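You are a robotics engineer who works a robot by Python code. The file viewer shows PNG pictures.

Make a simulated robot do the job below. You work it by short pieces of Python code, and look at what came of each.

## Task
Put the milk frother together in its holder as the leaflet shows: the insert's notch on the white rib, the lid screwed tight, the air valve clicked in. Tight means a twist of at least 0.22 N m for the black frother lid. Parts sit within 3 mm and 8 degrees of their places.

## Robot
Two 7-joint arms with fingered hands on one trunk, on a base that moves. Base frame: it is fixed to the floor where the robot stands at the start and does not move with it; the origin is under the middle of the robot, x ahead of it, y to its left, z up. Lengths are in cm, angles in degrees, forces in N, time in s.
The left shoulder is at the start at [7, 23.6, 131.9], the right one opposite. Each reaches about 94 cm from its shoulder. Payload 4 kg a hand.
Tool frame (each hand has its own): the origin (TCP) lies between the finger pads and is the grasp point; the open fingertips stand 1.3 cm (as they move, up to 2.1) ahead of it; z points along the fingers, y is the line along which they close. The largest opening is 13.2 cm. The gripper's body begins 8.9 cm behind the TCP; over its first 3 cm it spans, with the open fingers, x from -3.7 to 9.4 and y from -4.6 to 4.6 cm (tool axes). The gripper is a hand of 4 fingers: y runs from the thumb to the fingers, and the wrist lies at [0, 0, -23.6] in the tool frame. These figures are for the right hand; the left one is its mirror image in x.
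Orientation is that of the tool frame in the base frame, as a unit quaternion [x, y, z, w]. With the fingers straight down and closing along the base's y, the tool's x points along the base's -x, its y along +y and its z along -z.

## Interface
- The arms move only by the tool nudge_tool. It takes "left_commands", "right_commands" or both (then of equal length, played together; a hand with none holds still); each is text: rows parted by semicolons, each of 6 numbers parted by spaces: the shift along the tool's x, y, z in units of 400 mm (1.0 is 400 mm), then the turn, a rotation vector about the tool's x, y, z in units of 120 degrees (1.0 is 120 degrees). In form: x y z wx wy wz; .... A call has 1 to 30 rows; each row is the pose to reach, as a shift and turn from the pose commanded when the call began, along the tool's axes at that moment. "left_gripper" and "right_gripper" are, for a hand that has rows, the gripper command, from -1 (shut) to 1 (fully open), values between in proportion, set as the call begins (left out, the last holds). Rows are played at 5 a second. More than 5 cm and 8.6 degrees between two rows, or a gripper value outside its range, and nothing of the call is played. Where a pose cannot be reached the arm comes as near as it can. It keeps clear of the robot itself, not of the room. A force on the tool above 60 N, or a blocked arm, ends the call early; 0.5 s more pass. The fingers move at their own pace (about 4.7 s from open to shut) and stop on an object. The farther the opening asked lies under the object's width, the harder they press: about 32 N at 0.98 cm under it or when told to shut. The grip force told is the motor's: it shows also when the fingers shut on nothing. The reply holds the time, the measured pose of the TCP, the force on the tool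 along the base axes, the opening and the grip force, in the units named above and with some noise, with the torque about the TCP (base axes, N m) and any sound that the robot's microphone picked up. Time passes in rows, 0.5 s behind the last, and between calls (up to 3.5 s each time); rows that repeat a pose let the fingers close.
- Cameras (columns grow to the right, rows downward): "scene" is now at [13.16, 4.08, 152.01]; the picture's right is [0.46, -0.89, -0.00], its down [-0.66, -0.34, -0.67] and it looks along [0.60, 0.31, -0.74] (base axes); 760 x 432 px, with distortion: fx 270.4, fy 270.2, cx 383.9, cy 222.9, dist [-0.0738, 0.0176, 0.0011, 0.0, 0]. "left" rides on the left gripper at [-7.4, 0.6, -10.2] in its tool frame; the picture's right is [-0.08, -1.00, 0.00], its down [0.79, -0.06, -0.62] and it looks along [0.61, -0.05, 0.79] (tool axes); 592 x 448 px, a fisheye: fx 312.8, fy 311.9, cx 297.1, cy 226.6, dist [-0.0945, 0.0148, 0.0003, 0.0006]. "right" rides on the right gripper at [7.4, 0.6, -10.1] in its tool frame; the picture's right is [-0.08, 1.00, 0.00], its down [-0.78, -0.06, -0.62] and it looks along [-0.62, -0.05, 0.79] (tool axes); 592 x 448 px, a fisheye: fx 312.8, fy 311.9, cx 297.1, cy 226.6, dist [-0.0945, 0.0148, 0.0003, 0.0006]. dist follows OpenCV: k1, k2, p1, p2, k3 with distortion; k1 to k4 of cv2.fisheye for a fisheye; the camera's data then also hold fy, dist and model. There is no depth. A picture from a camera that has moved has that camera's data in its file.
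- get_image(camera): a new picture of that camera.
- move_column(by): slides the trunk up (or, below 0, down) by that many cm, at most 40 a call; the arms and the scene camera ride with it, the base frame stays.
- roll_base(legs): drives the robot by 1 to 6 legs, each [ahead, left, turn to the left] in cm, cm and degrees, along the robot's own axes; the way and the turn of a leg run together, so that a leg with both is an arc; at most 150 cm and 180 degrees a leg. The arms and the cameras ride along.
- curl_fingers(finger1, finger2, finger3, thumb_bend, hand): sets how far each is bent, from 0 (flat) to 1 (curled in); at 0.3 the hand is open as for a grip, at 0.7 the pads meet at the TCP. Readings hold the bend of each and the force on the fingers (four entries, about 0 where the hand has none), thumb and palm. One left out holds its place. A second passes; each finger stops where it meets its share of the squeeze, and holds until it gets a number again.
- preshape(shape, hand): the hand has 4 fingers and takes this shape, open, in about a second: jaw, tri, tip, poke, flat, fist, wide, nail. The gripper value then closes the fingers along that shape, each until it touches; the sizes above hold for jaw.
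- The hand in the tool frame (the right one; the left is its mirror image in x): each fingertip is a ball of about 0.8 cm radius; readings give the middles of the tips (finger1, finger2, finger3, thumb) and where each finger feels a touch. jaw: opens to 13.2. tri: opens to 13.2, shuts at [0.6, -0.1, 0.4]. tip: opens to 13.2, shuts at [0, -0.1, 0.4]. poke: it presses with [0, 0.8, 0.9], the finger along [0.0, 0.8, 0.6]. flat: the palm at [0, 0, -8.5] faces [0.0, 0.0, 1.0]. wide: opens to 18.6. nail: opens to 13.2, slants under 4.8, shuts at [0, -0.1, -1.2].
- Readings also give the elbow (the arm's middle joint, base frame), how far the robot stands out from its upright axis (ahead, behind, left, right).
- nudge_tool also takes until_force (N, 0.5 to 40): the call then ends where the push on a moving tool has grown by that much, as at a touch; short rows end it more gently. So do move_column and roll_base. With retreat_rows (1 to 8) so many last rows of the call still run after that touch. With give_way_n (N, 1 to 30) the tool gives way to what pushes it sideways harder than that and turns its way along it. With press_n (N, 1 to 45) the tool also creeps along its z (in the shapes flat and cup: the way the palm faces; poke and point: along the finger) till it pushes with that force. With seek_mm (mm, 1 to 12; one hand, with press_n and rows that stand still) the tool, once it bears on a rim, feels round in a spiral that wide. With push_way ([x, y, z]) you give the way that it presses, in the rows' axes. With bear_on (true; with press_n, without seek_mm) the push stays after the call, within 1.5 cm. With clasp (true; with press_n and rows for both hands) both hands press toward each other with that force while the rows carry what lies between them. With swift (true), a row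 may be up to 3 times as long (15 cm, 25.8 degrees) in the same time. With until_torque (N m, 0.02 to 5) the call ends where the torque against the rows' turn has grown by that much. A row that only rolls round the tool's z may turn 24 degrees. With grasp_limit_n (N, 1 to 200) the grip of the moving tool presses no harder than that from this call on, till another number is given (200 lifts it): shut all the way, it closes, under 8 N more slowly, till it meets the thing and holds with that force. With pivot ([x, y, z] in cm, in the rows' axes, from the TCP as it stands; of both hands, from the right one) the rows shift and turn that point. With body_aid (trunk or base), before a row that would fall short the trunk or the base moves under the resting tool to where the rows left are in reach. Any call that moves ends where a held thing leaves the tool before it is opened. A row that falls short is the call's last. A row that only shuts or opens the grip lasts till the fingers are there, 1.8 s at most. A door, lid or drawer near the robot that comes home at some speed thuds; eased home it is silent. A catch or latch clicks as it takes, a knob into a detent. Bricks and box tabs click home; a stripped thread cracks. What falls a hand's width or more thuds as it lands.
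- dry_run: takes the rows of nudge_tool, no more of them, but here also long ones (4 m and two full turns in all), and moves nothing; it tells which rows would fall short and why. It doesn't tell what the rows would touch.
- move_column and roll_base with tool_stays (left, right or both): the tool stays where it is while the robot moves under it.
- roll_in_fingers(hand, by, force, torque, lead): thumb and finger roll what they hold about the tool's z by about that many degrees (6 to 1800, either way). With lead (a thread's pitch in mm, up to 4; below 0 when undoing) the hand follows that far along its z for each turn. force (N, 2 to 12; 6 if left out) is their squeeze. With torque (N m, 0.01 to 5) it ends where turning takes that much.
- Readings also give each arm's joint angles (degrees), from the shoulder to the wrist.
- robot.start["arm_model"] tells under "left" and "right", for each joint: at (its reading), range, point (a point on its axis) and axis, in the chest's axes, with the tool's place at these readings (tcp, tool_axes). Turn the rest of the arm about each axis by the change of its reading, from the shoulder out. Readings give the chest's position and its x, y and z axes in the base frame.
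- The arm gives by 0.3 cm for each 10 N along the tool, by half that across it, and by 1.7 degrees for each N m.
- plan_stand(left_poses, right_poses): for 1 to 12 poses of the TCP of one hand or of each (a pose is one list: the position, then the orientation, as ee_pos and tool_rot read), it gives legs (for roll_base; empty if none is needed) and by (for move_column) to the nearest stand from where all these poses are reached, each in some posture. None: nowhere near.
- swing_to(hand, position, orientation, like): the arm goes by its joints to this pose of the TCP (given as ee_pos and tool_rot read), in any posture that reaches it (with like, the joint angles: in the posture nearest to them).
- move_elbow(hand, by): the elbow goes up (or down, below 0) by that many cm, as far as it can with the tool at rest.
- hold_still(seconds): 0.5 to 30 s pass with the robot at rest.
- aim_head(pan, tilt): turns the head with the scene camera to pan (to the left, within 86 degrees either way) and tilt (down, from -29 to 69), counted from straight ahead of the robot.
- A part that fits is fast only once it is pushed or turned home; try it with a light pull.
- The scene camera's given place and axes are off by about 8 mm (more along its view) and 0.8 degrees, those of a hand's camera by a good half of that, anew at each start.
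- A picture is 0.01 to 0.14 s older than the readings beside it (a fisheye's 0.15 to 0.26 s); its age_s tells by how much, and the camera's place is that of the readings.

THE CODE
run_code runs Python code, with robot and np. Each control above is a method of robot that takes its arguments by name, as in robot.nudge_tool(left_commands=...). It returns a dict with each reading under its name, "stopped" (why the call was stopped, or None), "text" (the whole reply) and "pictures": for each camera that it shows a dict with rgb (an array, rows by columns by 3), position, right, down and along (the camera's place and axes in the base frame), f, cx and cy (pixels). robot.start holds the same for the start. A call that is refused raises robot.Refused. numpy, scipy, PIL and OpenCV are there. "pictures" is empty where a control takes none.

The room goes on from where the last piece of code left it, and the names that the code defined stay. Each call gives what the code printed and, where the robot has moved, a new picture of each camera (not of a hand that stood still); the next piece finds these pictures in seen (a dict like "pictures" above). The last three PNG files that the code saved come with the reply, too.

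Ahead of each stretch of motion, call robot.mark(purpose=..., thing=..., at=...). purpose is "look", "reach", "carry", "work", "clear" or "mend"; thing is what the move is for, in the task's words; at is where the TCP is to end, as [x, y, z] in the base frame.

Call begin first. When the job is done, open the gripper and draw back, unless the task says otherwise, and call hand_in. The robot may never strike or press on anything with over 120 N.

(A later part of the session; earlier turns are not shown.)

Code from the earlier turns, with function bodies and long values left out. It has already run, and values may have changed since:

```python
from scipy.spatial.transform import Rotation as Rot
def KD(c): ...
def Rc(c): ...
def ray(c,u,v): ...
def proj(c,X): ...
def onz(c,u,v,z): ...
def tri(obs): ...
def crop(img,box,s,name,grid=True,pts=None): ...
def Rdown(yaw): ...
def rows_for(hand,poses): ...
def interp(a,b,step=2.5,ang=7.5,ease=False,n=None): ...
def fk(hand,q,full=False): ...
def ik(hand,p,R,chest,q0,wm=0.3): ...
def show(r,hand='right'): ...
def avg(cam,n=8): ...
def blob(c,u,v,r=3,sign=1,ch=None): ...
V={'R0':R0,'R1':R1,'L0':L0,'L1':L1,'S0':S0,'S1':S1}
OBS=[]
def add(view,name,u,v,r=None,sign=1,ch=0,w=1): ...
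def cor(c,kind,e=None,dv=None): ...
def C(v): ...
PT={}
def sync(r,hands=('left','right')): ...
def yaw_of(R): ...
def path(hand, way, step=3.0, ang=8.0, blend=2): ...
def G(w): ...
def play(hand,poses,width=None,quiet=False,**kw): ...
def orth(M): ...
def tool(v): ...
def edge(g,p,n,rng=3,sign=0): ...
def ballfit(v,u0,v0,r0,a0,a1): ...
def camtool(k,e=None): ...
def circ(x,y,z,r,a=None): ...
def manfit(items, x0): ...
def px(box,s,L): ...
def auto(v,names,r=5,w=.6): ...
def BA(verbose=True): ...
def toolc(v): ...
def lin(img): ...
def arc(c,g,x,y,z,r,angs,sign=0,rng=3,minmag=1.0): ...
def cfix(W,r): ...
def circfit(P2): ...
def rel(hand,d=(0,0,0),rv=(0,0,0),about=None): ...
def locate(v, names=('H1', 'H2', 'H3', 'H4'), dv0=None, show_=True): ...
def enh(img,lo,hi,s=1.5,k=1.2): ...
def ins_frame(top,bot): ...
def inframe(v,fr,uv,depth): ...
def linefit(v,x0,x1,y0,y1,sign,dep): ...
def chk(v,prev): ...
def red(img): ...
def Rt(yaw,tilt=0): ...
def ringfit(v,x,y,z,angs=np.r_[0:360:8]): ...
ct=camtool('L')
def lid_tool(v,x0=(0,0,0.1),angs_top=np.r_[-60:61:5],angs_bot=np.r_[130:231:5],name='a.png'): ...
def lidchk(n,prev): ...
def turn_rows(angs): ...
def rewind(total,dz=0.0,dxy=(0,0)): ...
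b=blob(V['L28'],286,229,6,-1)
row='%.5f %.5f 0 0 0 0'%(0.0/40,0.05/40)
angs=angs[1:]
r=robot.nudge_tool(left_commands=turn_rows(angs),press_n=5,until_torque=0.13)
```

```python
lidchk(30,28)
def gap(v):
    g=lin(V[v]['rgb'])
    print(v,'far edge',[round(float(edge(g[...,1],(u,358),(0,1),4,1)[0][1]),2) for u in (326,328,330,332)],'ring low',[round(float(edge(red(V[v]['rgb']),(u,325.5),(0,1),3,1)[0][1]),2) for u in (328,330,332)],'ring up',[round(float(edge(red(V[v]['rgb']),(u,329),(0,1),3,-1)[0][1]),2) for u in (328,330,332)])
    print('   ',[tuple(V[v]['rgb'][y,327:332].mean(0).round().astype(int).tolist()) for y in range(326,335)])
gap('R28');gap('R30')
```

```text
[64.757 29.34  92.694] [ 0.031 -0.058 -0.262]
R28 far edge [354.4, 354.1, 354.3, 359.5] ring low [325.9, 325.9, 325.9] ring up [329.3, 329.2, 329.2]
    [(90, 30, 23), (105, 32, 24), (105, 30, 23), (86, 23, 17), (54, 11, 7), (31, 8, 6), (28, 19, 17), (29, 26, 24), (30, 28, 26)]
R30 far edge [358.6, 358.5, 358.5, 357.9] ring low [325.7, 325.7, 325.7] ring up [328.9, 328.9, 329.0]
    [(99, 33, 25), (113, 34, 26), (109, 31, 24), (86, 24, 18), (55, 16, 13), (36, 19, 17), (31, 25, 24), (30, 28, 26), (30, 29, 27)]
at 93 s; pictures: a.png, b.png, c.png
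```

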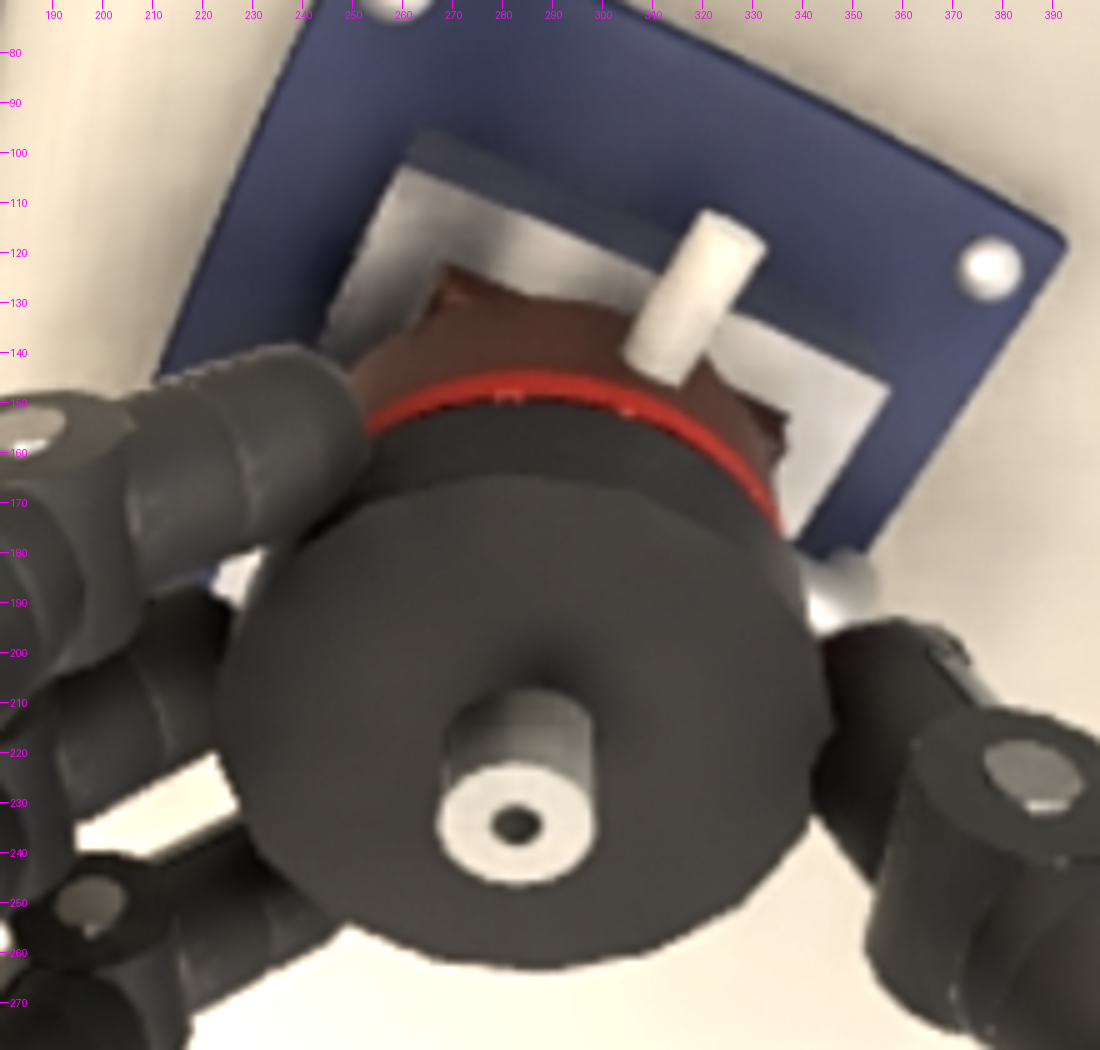

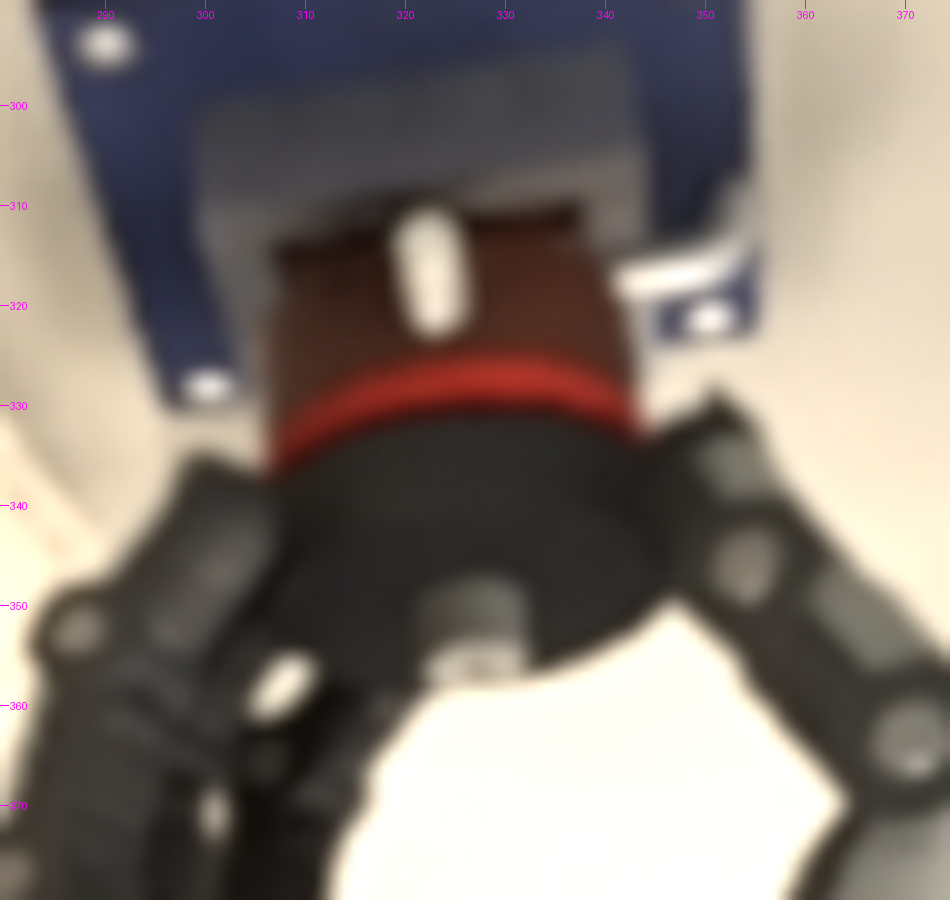

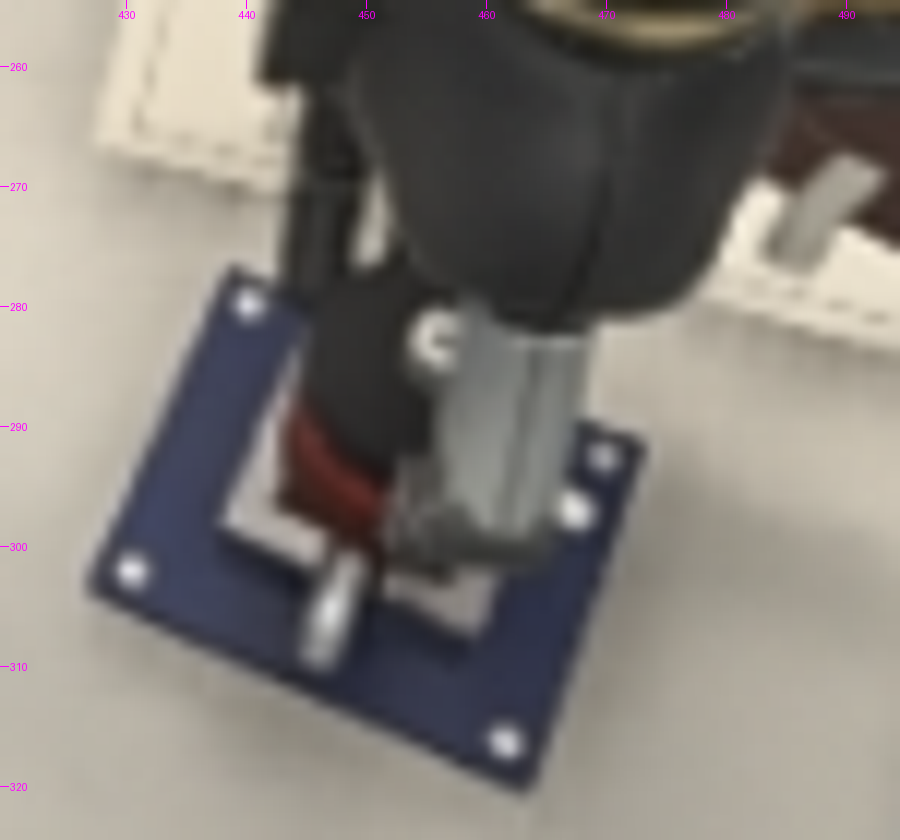

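```python
rows,st=rewind(290,0.0)
r=robot.nudge_tool(left_commands=rows,left_gripper=G(6.3)); print(r['t'],r['stopped'],r['left_ee_pos'],r['left_width'],r['left_finger forces'])
r=robot.nudge_tool(left_commands='; '.join(['0 0 0 0 0 0']*6),left_gripper=-1,grasp_limit_n=16); show(r,'left'); y0=yaw_of(Rot.from_quat(r['left_tool_rot'])); print(y0)
if r['left_grasp_force']>5 and not r['stopped']:
    angs=np.cumsum([1,3,5]+[7]*26+[4])
    r=robot.nudge_tool(left_commands=turn_rows(angs),press_n=5,until_torque=0.13); show(r,'left'); print((y0-yaw_of(Rot.from_quat(r['left_tool_rot'])))%360)
    print({k:r[k] for k in r if k not in robot.start})
```

```text
98.4 None [64.77, 29.24, 92.35] 6.33 [0.0, 0.0, 0.0, 0.0, 0.0, 0.0]
t 101.2 stopped None
  ee_pos [64.78, 29.24, 92.33]
  tool_rot [0.946, 0.325, -0.002, -0.003]
  ft_force [0.4, 0.6, -0.2]
  ft_torque [-0.04, -0.01, 0.02]
  width 3.93
  grasp_force 15.8
  finger forces [4.4, 5.0, 5.6, 0.0, 14.6, 0.0]
  fingertips [[-2.29, 2.01, 0.49], [-0.06, 3.1, 0.5], [2.27, 2.14, 0.51], [0.03, -3.22, 0.34]]
  joint angles [93.5, 11.1, -110.2, 89.0, -70.7, 3.7, 115.7]
  chest [13.54, 26.67, 132.14] [13.07, 26.63, -0.0]
-142.07986396170034
t 107.5 stopped None
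  ee_pos [64.84, 29.32, 92.22]
  tool_rot [-0.202, 0.979, 0.003, -0.001]
  ft_force [-0.2, 0.6, 3.4]
  ft_torque [-0.05, -0.03, 0.01]
  width 3.93
  grasp_force 16.3
  finger forces [5.0, 5.2, 6.3, 0.0, 15.1, 0.0]
  fingertips [[-2.29, 2.01, 0.49], [-0.06, 3.1, 0.5], [2.27, 2.14, 0.51], [0.03, -3.22, 0.34]]
  joint angles [110.5, 0.7, -136.7, 93.6, -42.9, 17.6, -65.0]
  chest [13.47, 26.67, 132.14] [13.07, 26.63, -0.0]
194.6034671607566
{'left_touch': [[-1.93, 1.57, 0.5], [-0.12, 2.62, 0.54], [1.86, 1.73, 0.55], [0.12, -2.63, 0.29]], "left joints allow a turn about the tool's z of": [110.0, -250.0]}
at 108 s; pictures: scene, left
```

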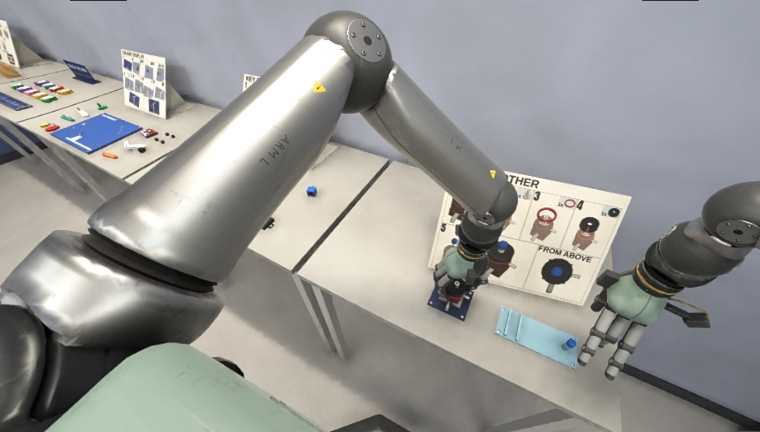

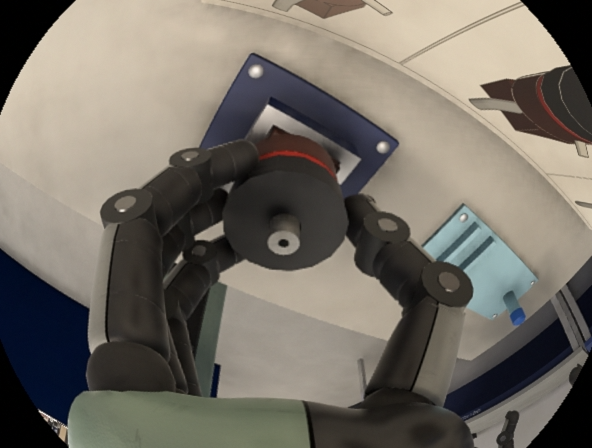

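```python
lidchk(31,30); gap('R31')
y0=yaw_of(Rot.from_quat(r['left_tool_rot']))
angs=np.cumsum([2,4]+[5]*18+[3])
r=robot.nudge_tool(left_commands=turn_rows(angs),press_n=4,until_torque=0.13); show(r,'left'); print((y0-yaw_of(Rot.from_quat(r['left_tool_rot'])))%360)
print({k:r[k] for k in r if k not in robot.start})
```

```text
[64.864 29.261 92.047] [ 0.107 -0.079 -0.646]
R31 far edge [354.0, 354.0, 354.1, 357.3] ring low [326.3, 326.3, 326.2] ring up [329.7, 329.9, 329.9]
    [(89, 28, 21), (108, 30, 23), (119, 35, 27), (115, 38, 31), (88, 32, 27), (56, 24, 20), (35, 21, 19), (28, 23, 22), (26, 24, 23)]
t 112.2 stopped None
  ee_pos [64.82, 29.35, 92.04]
  tool_rot [0.615, 0.788, 0.001, 0.0]
  ft_force [1.3, 0.8, 4.2]
  ft_torque [0.03, 0.0, 0.04]
  width 3.93
  grasp_force 15.9
  finger forces [4.9, 5.1, 6.8, 0.0, 14.7, 0.0]
  fingertips [[-2.29, 2.01, 0.49], [-0.06, 3.1, 0.5], [2.27, 2.14, 0.51], [0.03, -3.22, 0.34]]
  joint angles [116.5, -6.2, -147.6, 95.5, -28.2, 21.2, -156.2]
  chest [13.49, 26.65, 132.15] [13.08, 26.62, -0.0]
99.25772783294337
{'left_touch': [[-1.83, 1.59, 0.51], [-0.06, 2.62, 0.55], [1.9, 1.67, 0.47], [0.09, -2.65, 0.29]], "left joints allow a turn about the tool's z of": [10.0, -350.0]}
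at 112 s; pictures: scene, left, a.png, b.png, c.png
```

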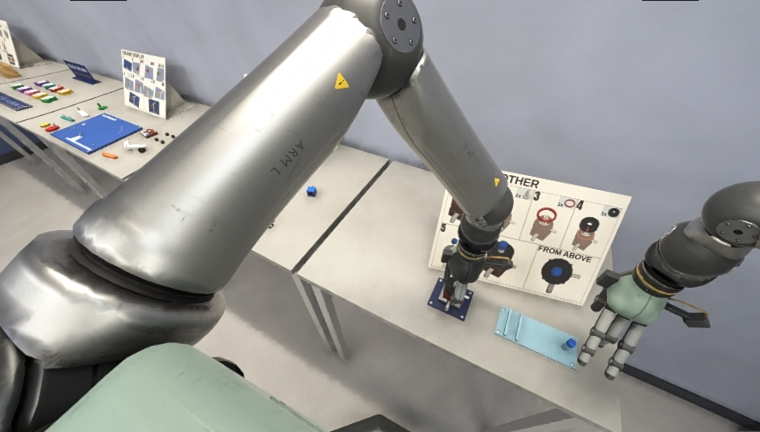

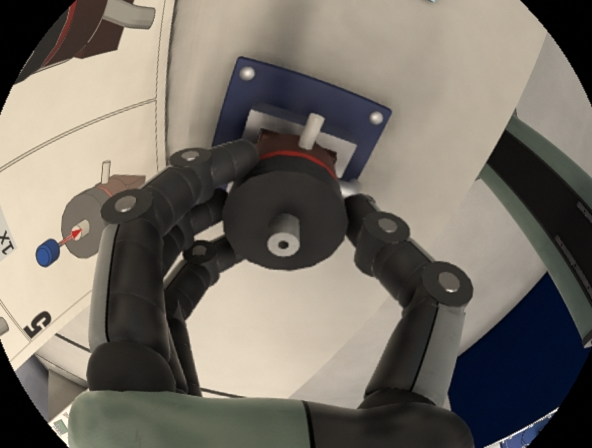

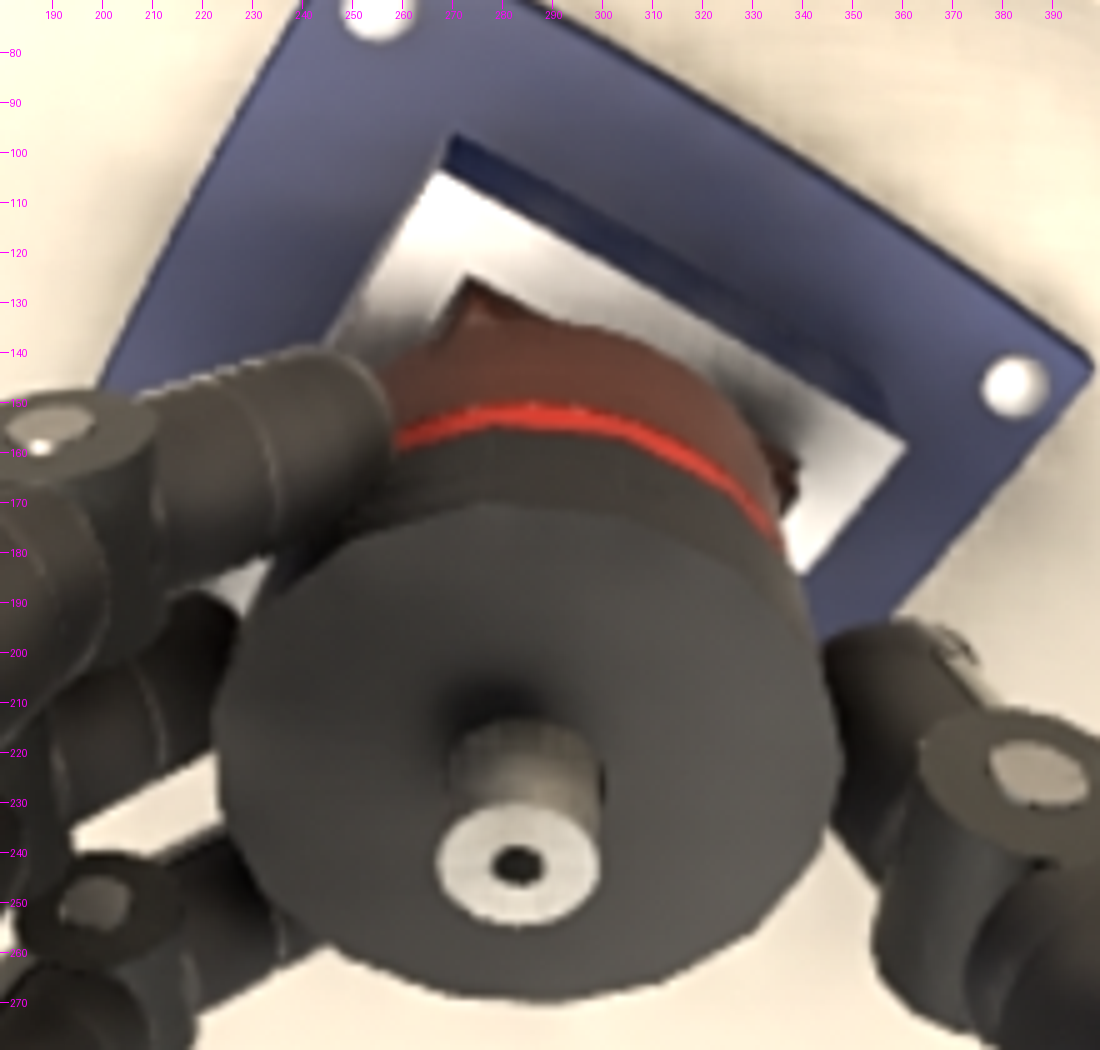

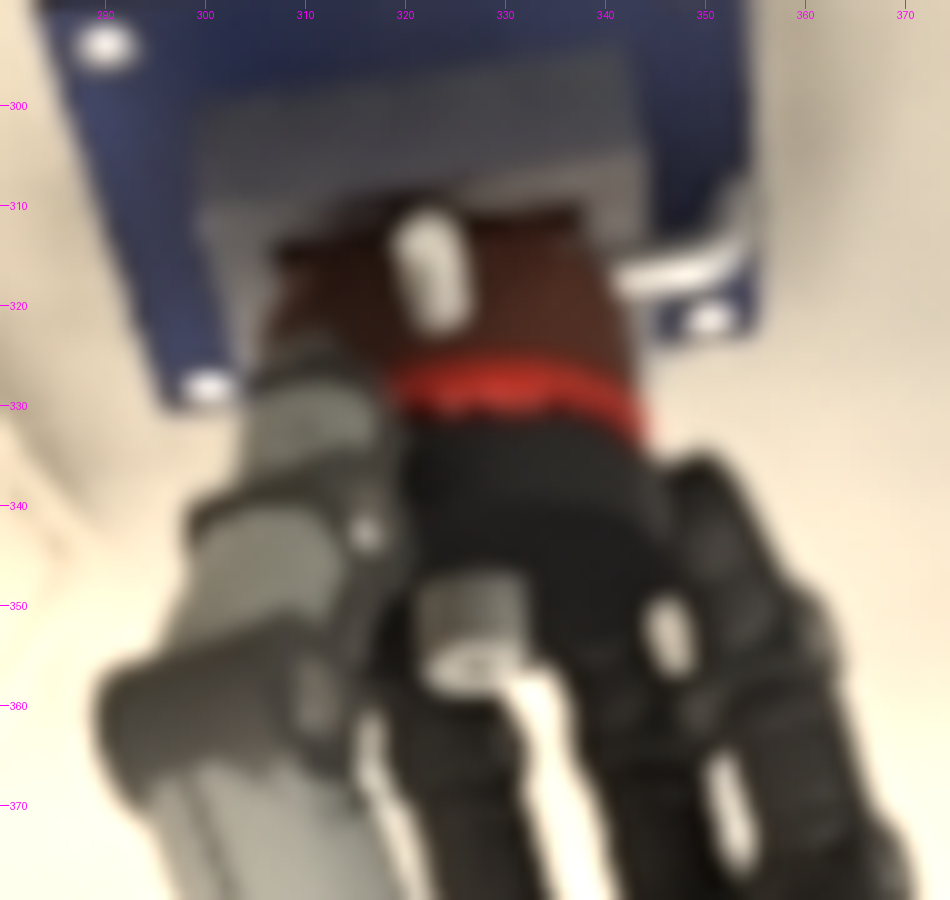

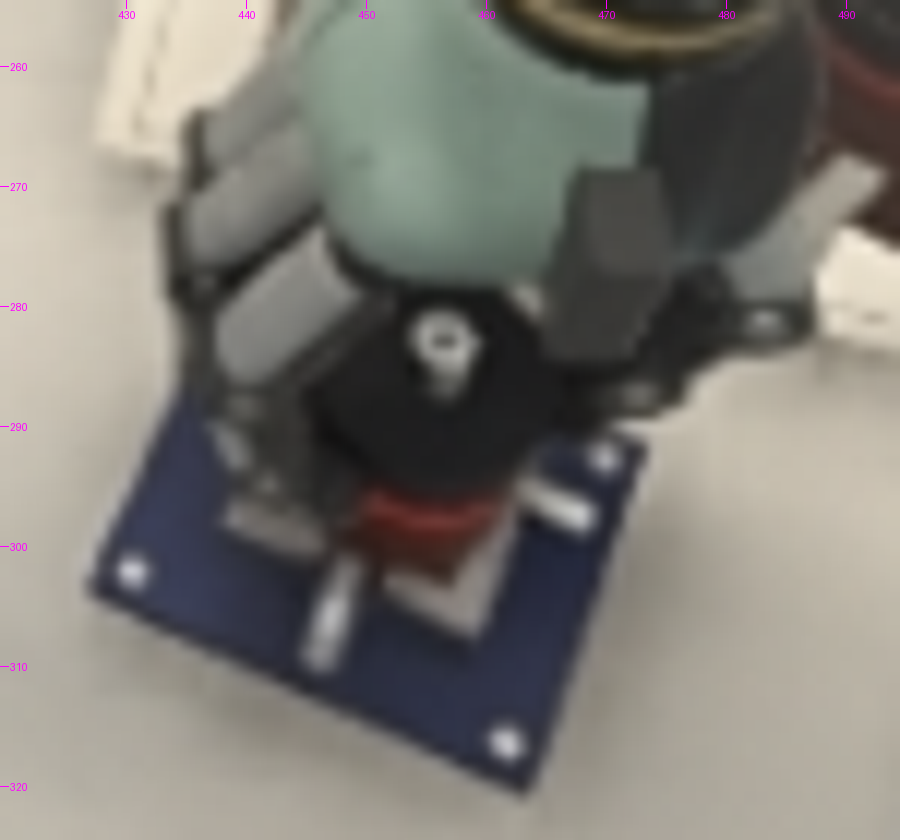

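```python
lidchk(32,31); gap('R32')
def rewind2(total,dz):
    rows,_=rewind(total,0.0); R_=[x.split() for x in rows.split('; ')]
    for i,x in enumerate(R_): x[2]='%.5f'%(dz*[.25,.7,1][min(i,2)]/40)
    return '; '.join(' '.join(x) for x in R_)
r=robot.nudge_tool(left_commands='0 0 %.5f 0 0 0'%(-.15/40)+'; 0 0 %.5f 0 0 0'%(-.2/40),left_gripper=G(6.3)); print(r['t'],r['stopped'],r['left_ee_pos'],r['left_width'],r['left_finger forces'])
rows=rewind2(270,-.5).split('; ',1)[1]
r=robot.nudge_tool(left_commands=rows); print(r['t'],r['stopped'],r['left_ee_pos'],r['left_width'],r['left_finger forces'])
r=robot.nudge_tool(left_commands='; '.join(['0 0 0 0 0 0']*6),left_gripper=-1,grasp_limit_n=18); show(r,'left'); y0=yaw_of(Rot.from_quat(r['left_tool_rot'])); print(y0)
if r['left_grasp_force']>5 and not r['stopped']:
    angs=np.cumsum([1,3]+[5]*27+[3])
    r=robot.nudge_tool(left_commands=turn_rows(angs),press_n=4,until_torque=0.13); show(r,'left'); print((y0-yaw_of(Rot.from_quat(r['left_tool_rot'])))%360)
    print({k:r[k] for k in r if k not in robot.start})
```

```text
[64.825 29.24  92.265] [-0.039 -0.022  0.218]
R32 far edge [358.3, 358.1, 357.6, 356.6] ring low [326.2, 326.1, 326.1] ring up [329.5, 329.5, 329.5]
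    [(95, 31, 23), (114, 34, 26), (122, 38, 30), (109, 38, 32), (77, 30, 26), (46, 24, 21), (33, 26, 24), (31, 28, 26), (31, 29, 27)]
113.1 None [64.79, 29.39, 92.09] 4.54 [0.1, 0.0, 0.0, 0.0, 0.0, 0.1]
116.6 None [64.78, 29.23, 92.67] 6.39 [0.1, 0.0, 0.0, 0.0, 0.1, 0.0]
t 119.5 stopped None
  ee_pos [64.8, 29.18, 92.68]
  tool_rot [0.993, 0.121, -0.003, -0.001]
  ft_force [-0.3, -0.2, -0.4]
  ft_torque [-0.05, 0.01, -0.01]
  width 3.97
  grasp_force 17.7
  finger forces [5.4, 5.3, 5.9, 0.0, 16.4, 0.0]
  fingertips [[-2.26, 2.02, 0.53], [-0.03, 3.13, 0.5], [2.27, 2.0, 0.47], [-0.05, -3.26, 0.35]]
  joint angles [93.1, 11.5, -108.9, 88.9, -71.7, 3.4, 91.2]
  chest [13.61, 26.62, 132.09] [13.07, 26.63, -0.0]
-166.10562216331493
t 126.0 stopped None
  ee_pos [64.78, 29.33, 92.58]
  tool_rot [-0.442, 0.897, 0.002, 0.001]
  ft_force [-1.2, 1.2, 4.8]
  ft_torque [0.0, 0.03, 0.06]
  width 3.99
  grasp_force 18.2
  finger forces [5.8, 6.0, 6.9, 0.0, 16.9, 0.0]
  fingertips [[-2.26, 2.02, 0.53], [-0.03, 3.13, 0.5], [2.27, 2.0, 0.47], [-0.05, -3.26, 0.35]]
  joint angles [105.3, 5.4, -127.6, 92.5, -53.6, 13.6, -41.4]
  chest [13.53, 26.72, 132.13] [13.08, 26.63, -0.0]
141.430222029452
{'left_touch': [[-1.96, 1.59, 0.5], [-0.15, 2.5, 0.46], [1.95, 1.66, 0.51], [0.15, -2.59, 0.3]], "left joints allow a turn about the tool's z of": [140.0, -220.0]}
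at 126 s; pictures: scene, left, a.png, b.png, c.png
```

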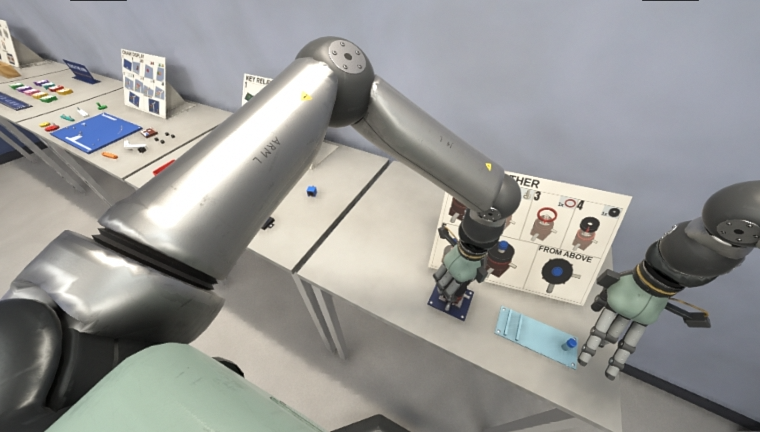

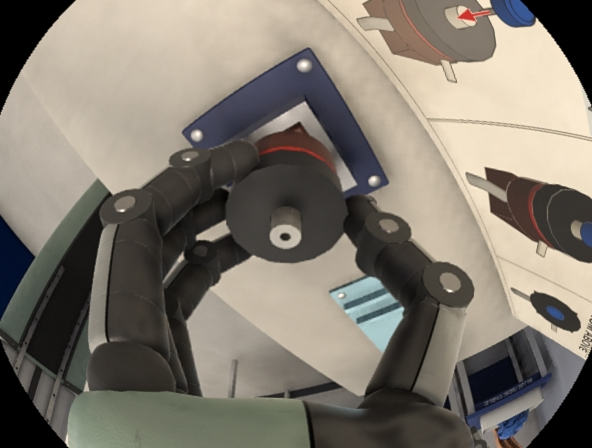

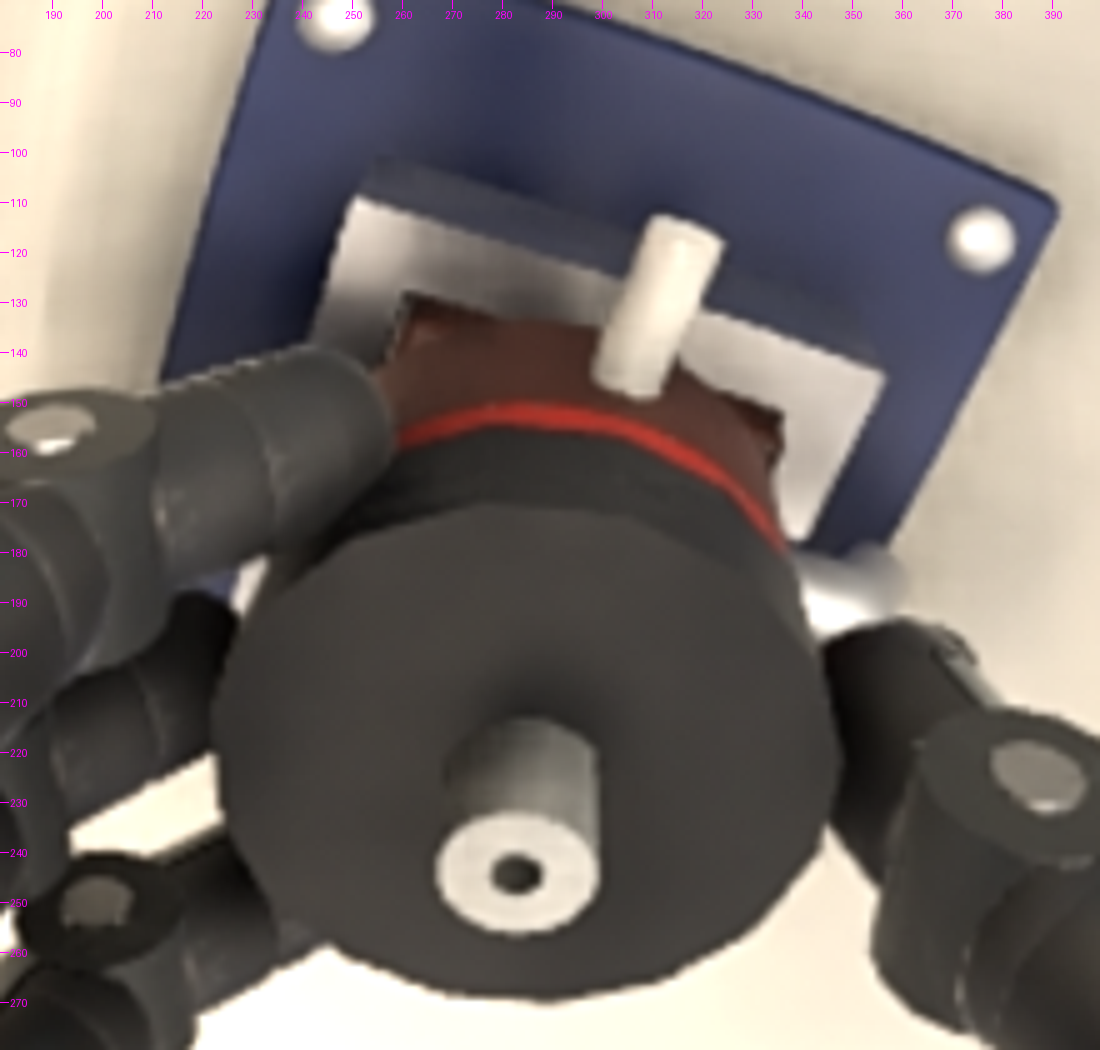

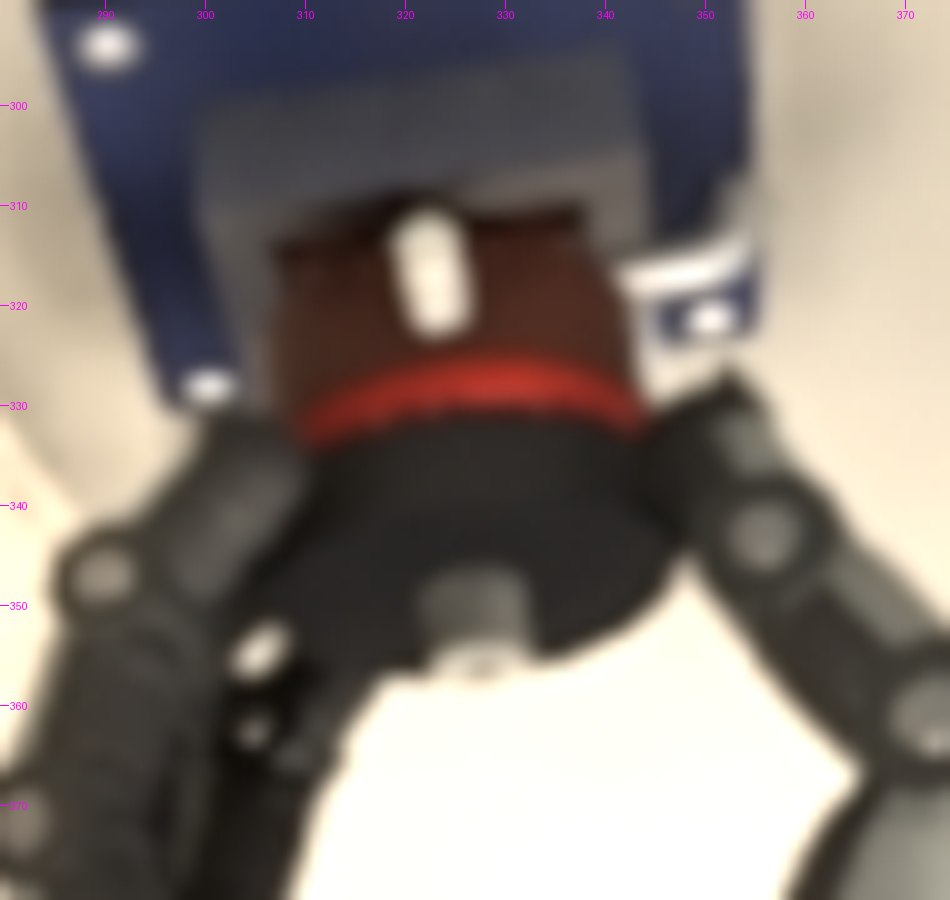

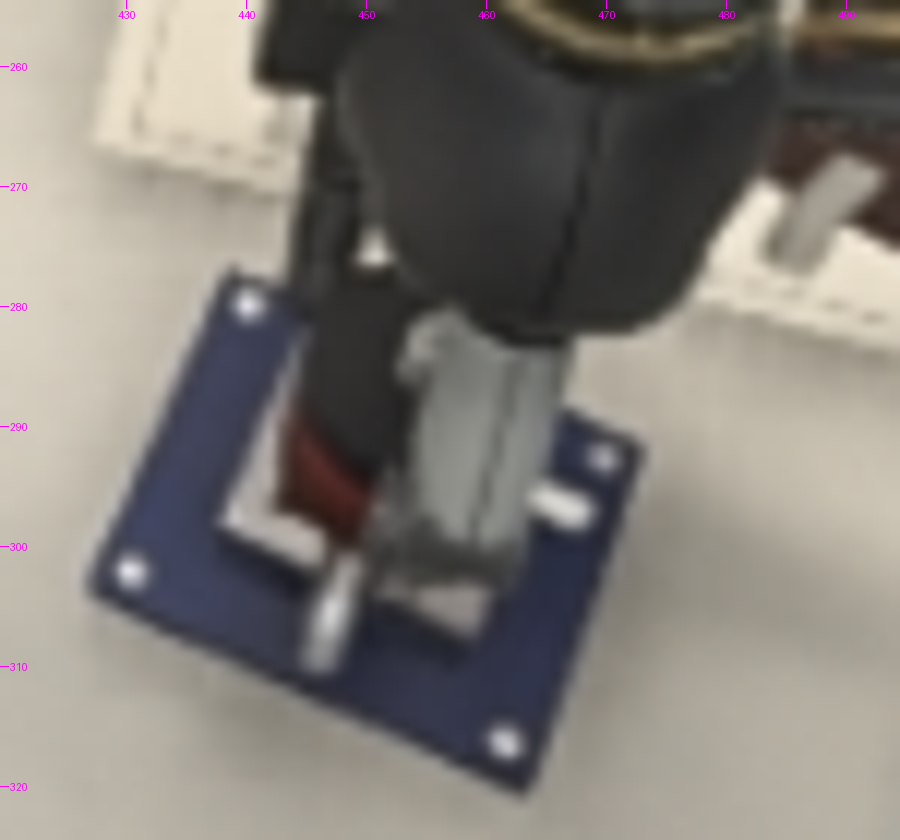

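```python
V['L33']=avg('left',8); crop(V['L33']['rgb']*1.4,(215,120,365,275),6,'d.png')
y0=yaw_of(Rot.from_quat(r['left_tool_rot']))
angs=np.cumsum([2,4]+[5]*24+[3])
r=robot.nudge_tool(left_commands=turn_rows(angs),press_n=4,until_torque=0.12); show(r,'left'); print((y0-yaw_of(Rot.from_quat(r['left_tool_rot'])))%360)
print({k:r[k] for k in r if k not in robot.start})
V['L34']=avg('left',8); crop(V['L34']['rgb']*1.4,(215,120,365,275),6,'e.png')
V['R34']=avg('right',12); crop(V['R34']['rgb']*1.5,(280,290,375,380),10,'b.png'); gap('R34')
```

```text
t 127.9 stopped stopped in row 7 (left hand): the torque grew by the amount asked; the commanded pose is now the measured one
  ee_pos [64.82, 29.35, 92.6]
  tool_rot [-0.263, 0.965, 0.0, -0.002]
  ft_force [-0.3, 0.4, 0.2]
  ft_torque [0.02, -0.04, 0.0]
  width 3.99
  grasp_force 17.8
  finger forces [5.6, 5.4, 6.7, 0.1, 16.7, 0.2]
  fingertips [[-2.23, 1.87, 0.52], [-0.03, 3.13, 0.5], [2.27, 2.0, 0.47], [-0.05, -3.26, 0.35]]
  joint angles [107.4, 4.2, -130.7, 93.1, -49.9, 15.3, -61.5]
  chest [13.49, 26.64, 132.17] [13.08, 26.62, -0.0]
21.974131370755927
{'left_touch': [[-1.92, 1.63, 0.47], [-0.1, 2.52, 0.44], [1.85, 1.57, 0.46], [0.09, -2.6, 0.33]], "left joints allow a turn about the tool's z of": [120.0, -250.0], 'stopped in row 7 (left hand)': 'the torque grew by the amount asked; the commanded pose is now the measured one'}
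R34 far edge [354.3, 354.0, 354.9, 356.4] ring low [325.7, 325.7, 325.9] ring up [328.8, 328.9, 329.0]
    [(85, 29, 22), (97, 31, 24), (93, 30, 24), (74, 27, 22), (50, 23, 20), (34, 22, 20), (28, 24, 23), (28, 25, 24), (28, 26, 24)]
at 128 s; pictures: scene, left, d.png, e.png, b.png
```

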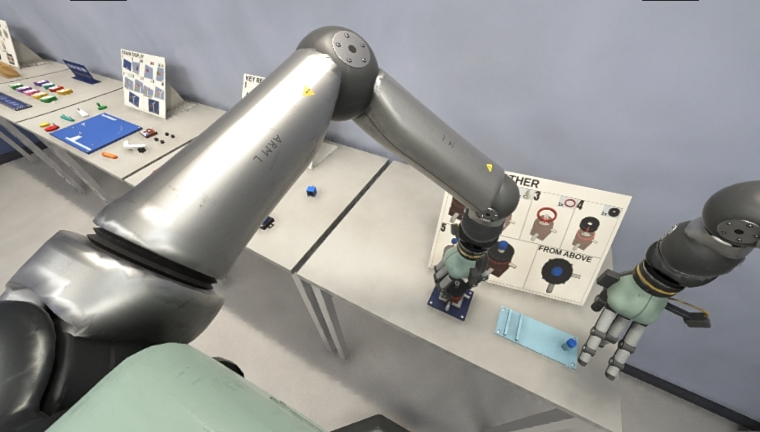

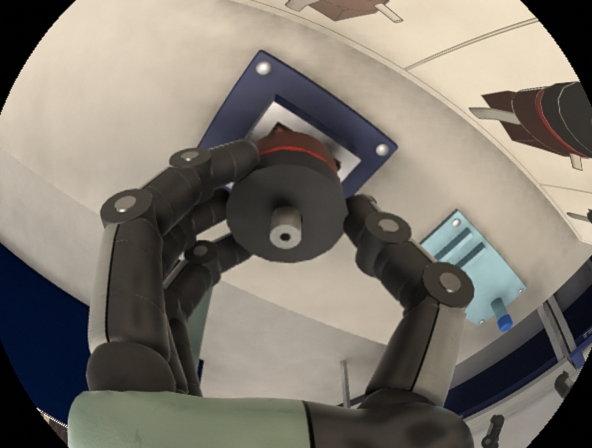

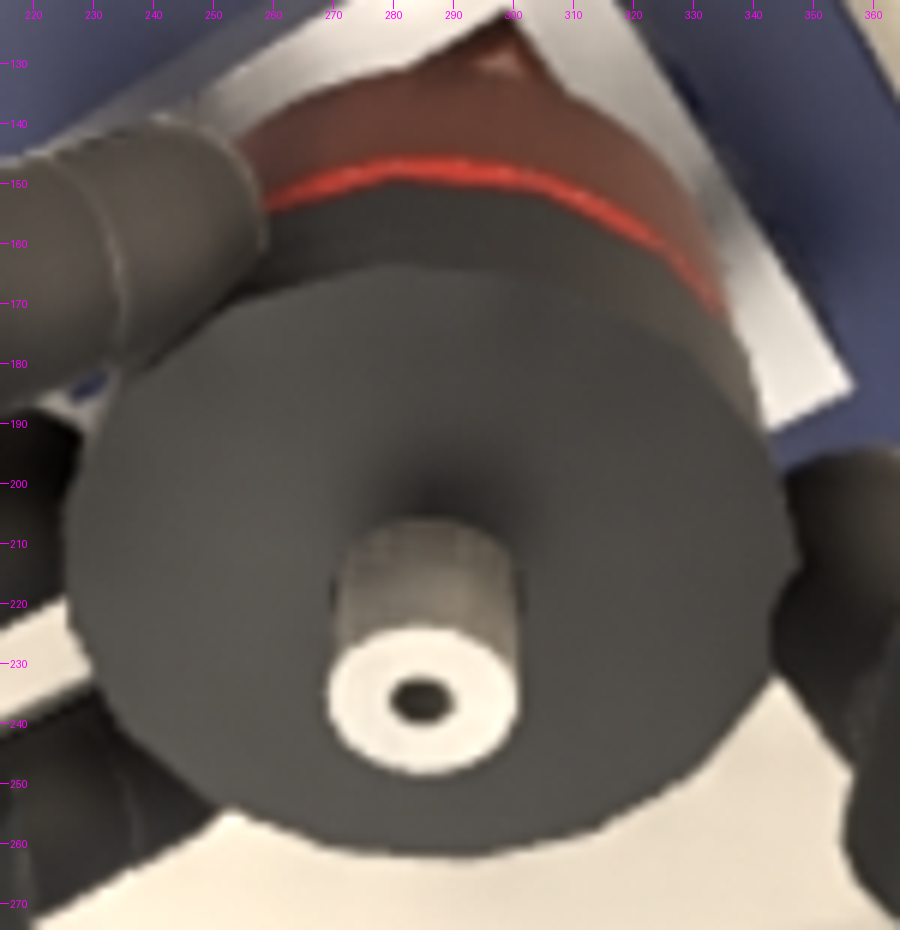

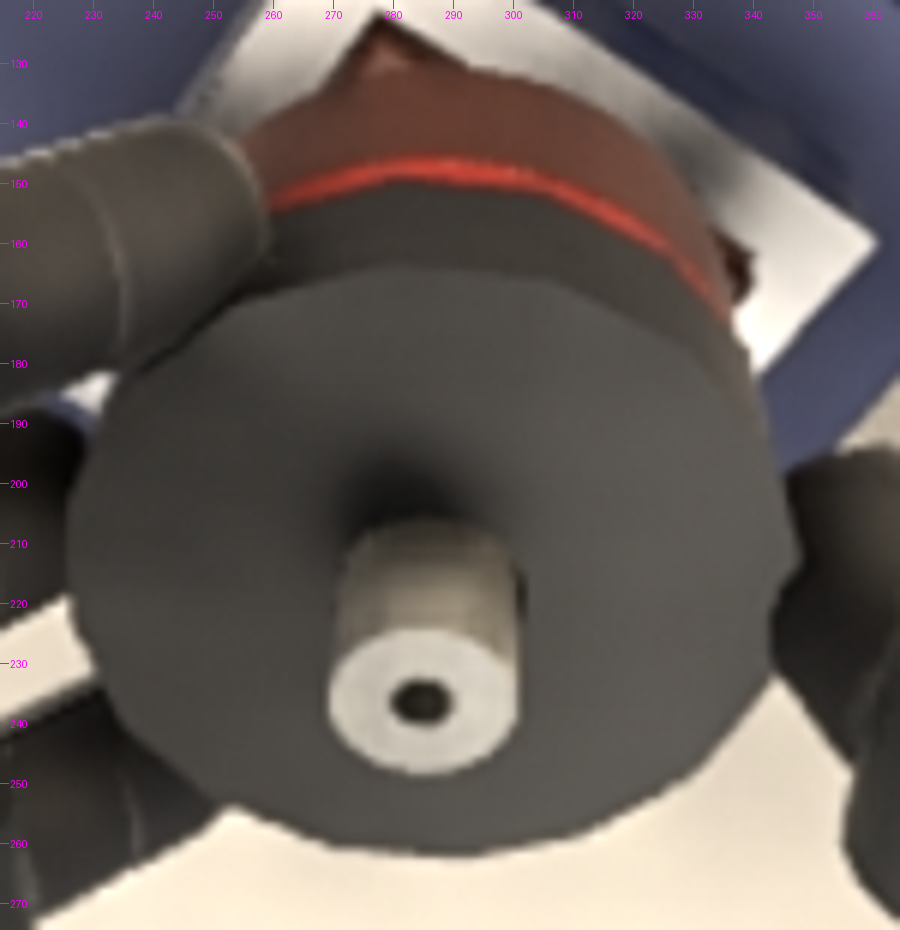

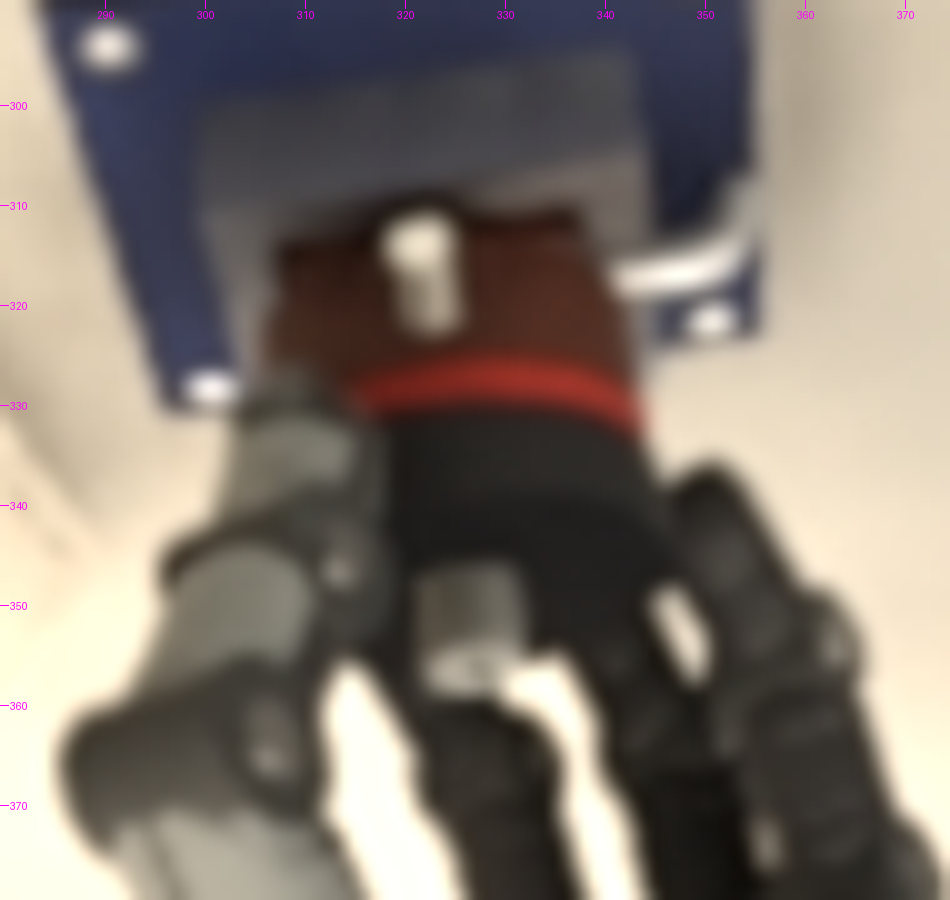

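```python
y0=yaw_of(Rot.from_quat(r['left_tool_rot']))
angs=np.cumsum([0.6]*30)
r=robot.nudge_tool(left_commands=turn_rows(angs),press_n=4,until_torque=0.29); show(r,'left'); print((y0-yaw_of(Rot.from_quat(r['left_tool_rot'])))%360)
print({k:r[k] for k in r if k not in robot.start})
V['L35']=avg('left',8); crop(V['L35']['rgb']*1.4,(215,120,365,275),6,'e.png')
V['R35']=avg('right',12); crop(V['R35']['rgb']*1.5,(280,290,375,380),10,'b.png'); gap('R35')
```

```text
t 131.3 stopped stopped in row 9 (left hand): the torque grew by the amount asked; the commanded pose is now the measured one
  ee_pos [64.79, 29.37, 92.59]
  tool_rot [-0.225, 0.974, 0.001, -0.001]
  ft_force [-1.8, 1.1, -0.1]
  ft_torque [0.05, 0.0, 0.19]
  width 4.01
  grasp_force 18.1
  finger forces [4.9, 6.7, 7.4, 0.1, 16.6, 0.0]
  fingertips [[-2.28, 2.0, 0.5], [-0.03, 3.13, 0.5], [2.27, 2.0, 0.47], [-0.05, -3.26, 0.35]]
  joint angles [107.8, 3.9, -131.4, 93.3, -49.1, 15.5, -65.6]
  chest [13.46, 26.66, 132.17] [13.07, 26.62, -0.0]
4.475117893873865
{'left_touch': [[-1.84, 1.55, 0.46], [-0.14, 2.52, 0.5], [1.94, 1.62, 0.43], [0.17, -2.62, 0.32]], "left joints allow a turn about the tool's z of": [110.0, -250.0], 'stopped in row 9 (left hand)': 'the torque grew by the amount asked; the commanded pose is now the measured one'}
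R35 far edge [354.2, 354.0, 357.5, 356.6] ring low [325.5, 325.5, 325.7] ring up [328.6, 328.7, 328.9]
    [(87, 30, 23), (96, 31, 25), (89, 30, 24), (68, 26, 22), (45, 23, 20), (31, 23, 21), (28, 25, 23), (27, 26, 24), (27, 26, 24)]
at 131 s; pictures: scene, left, e.png, b.png
```

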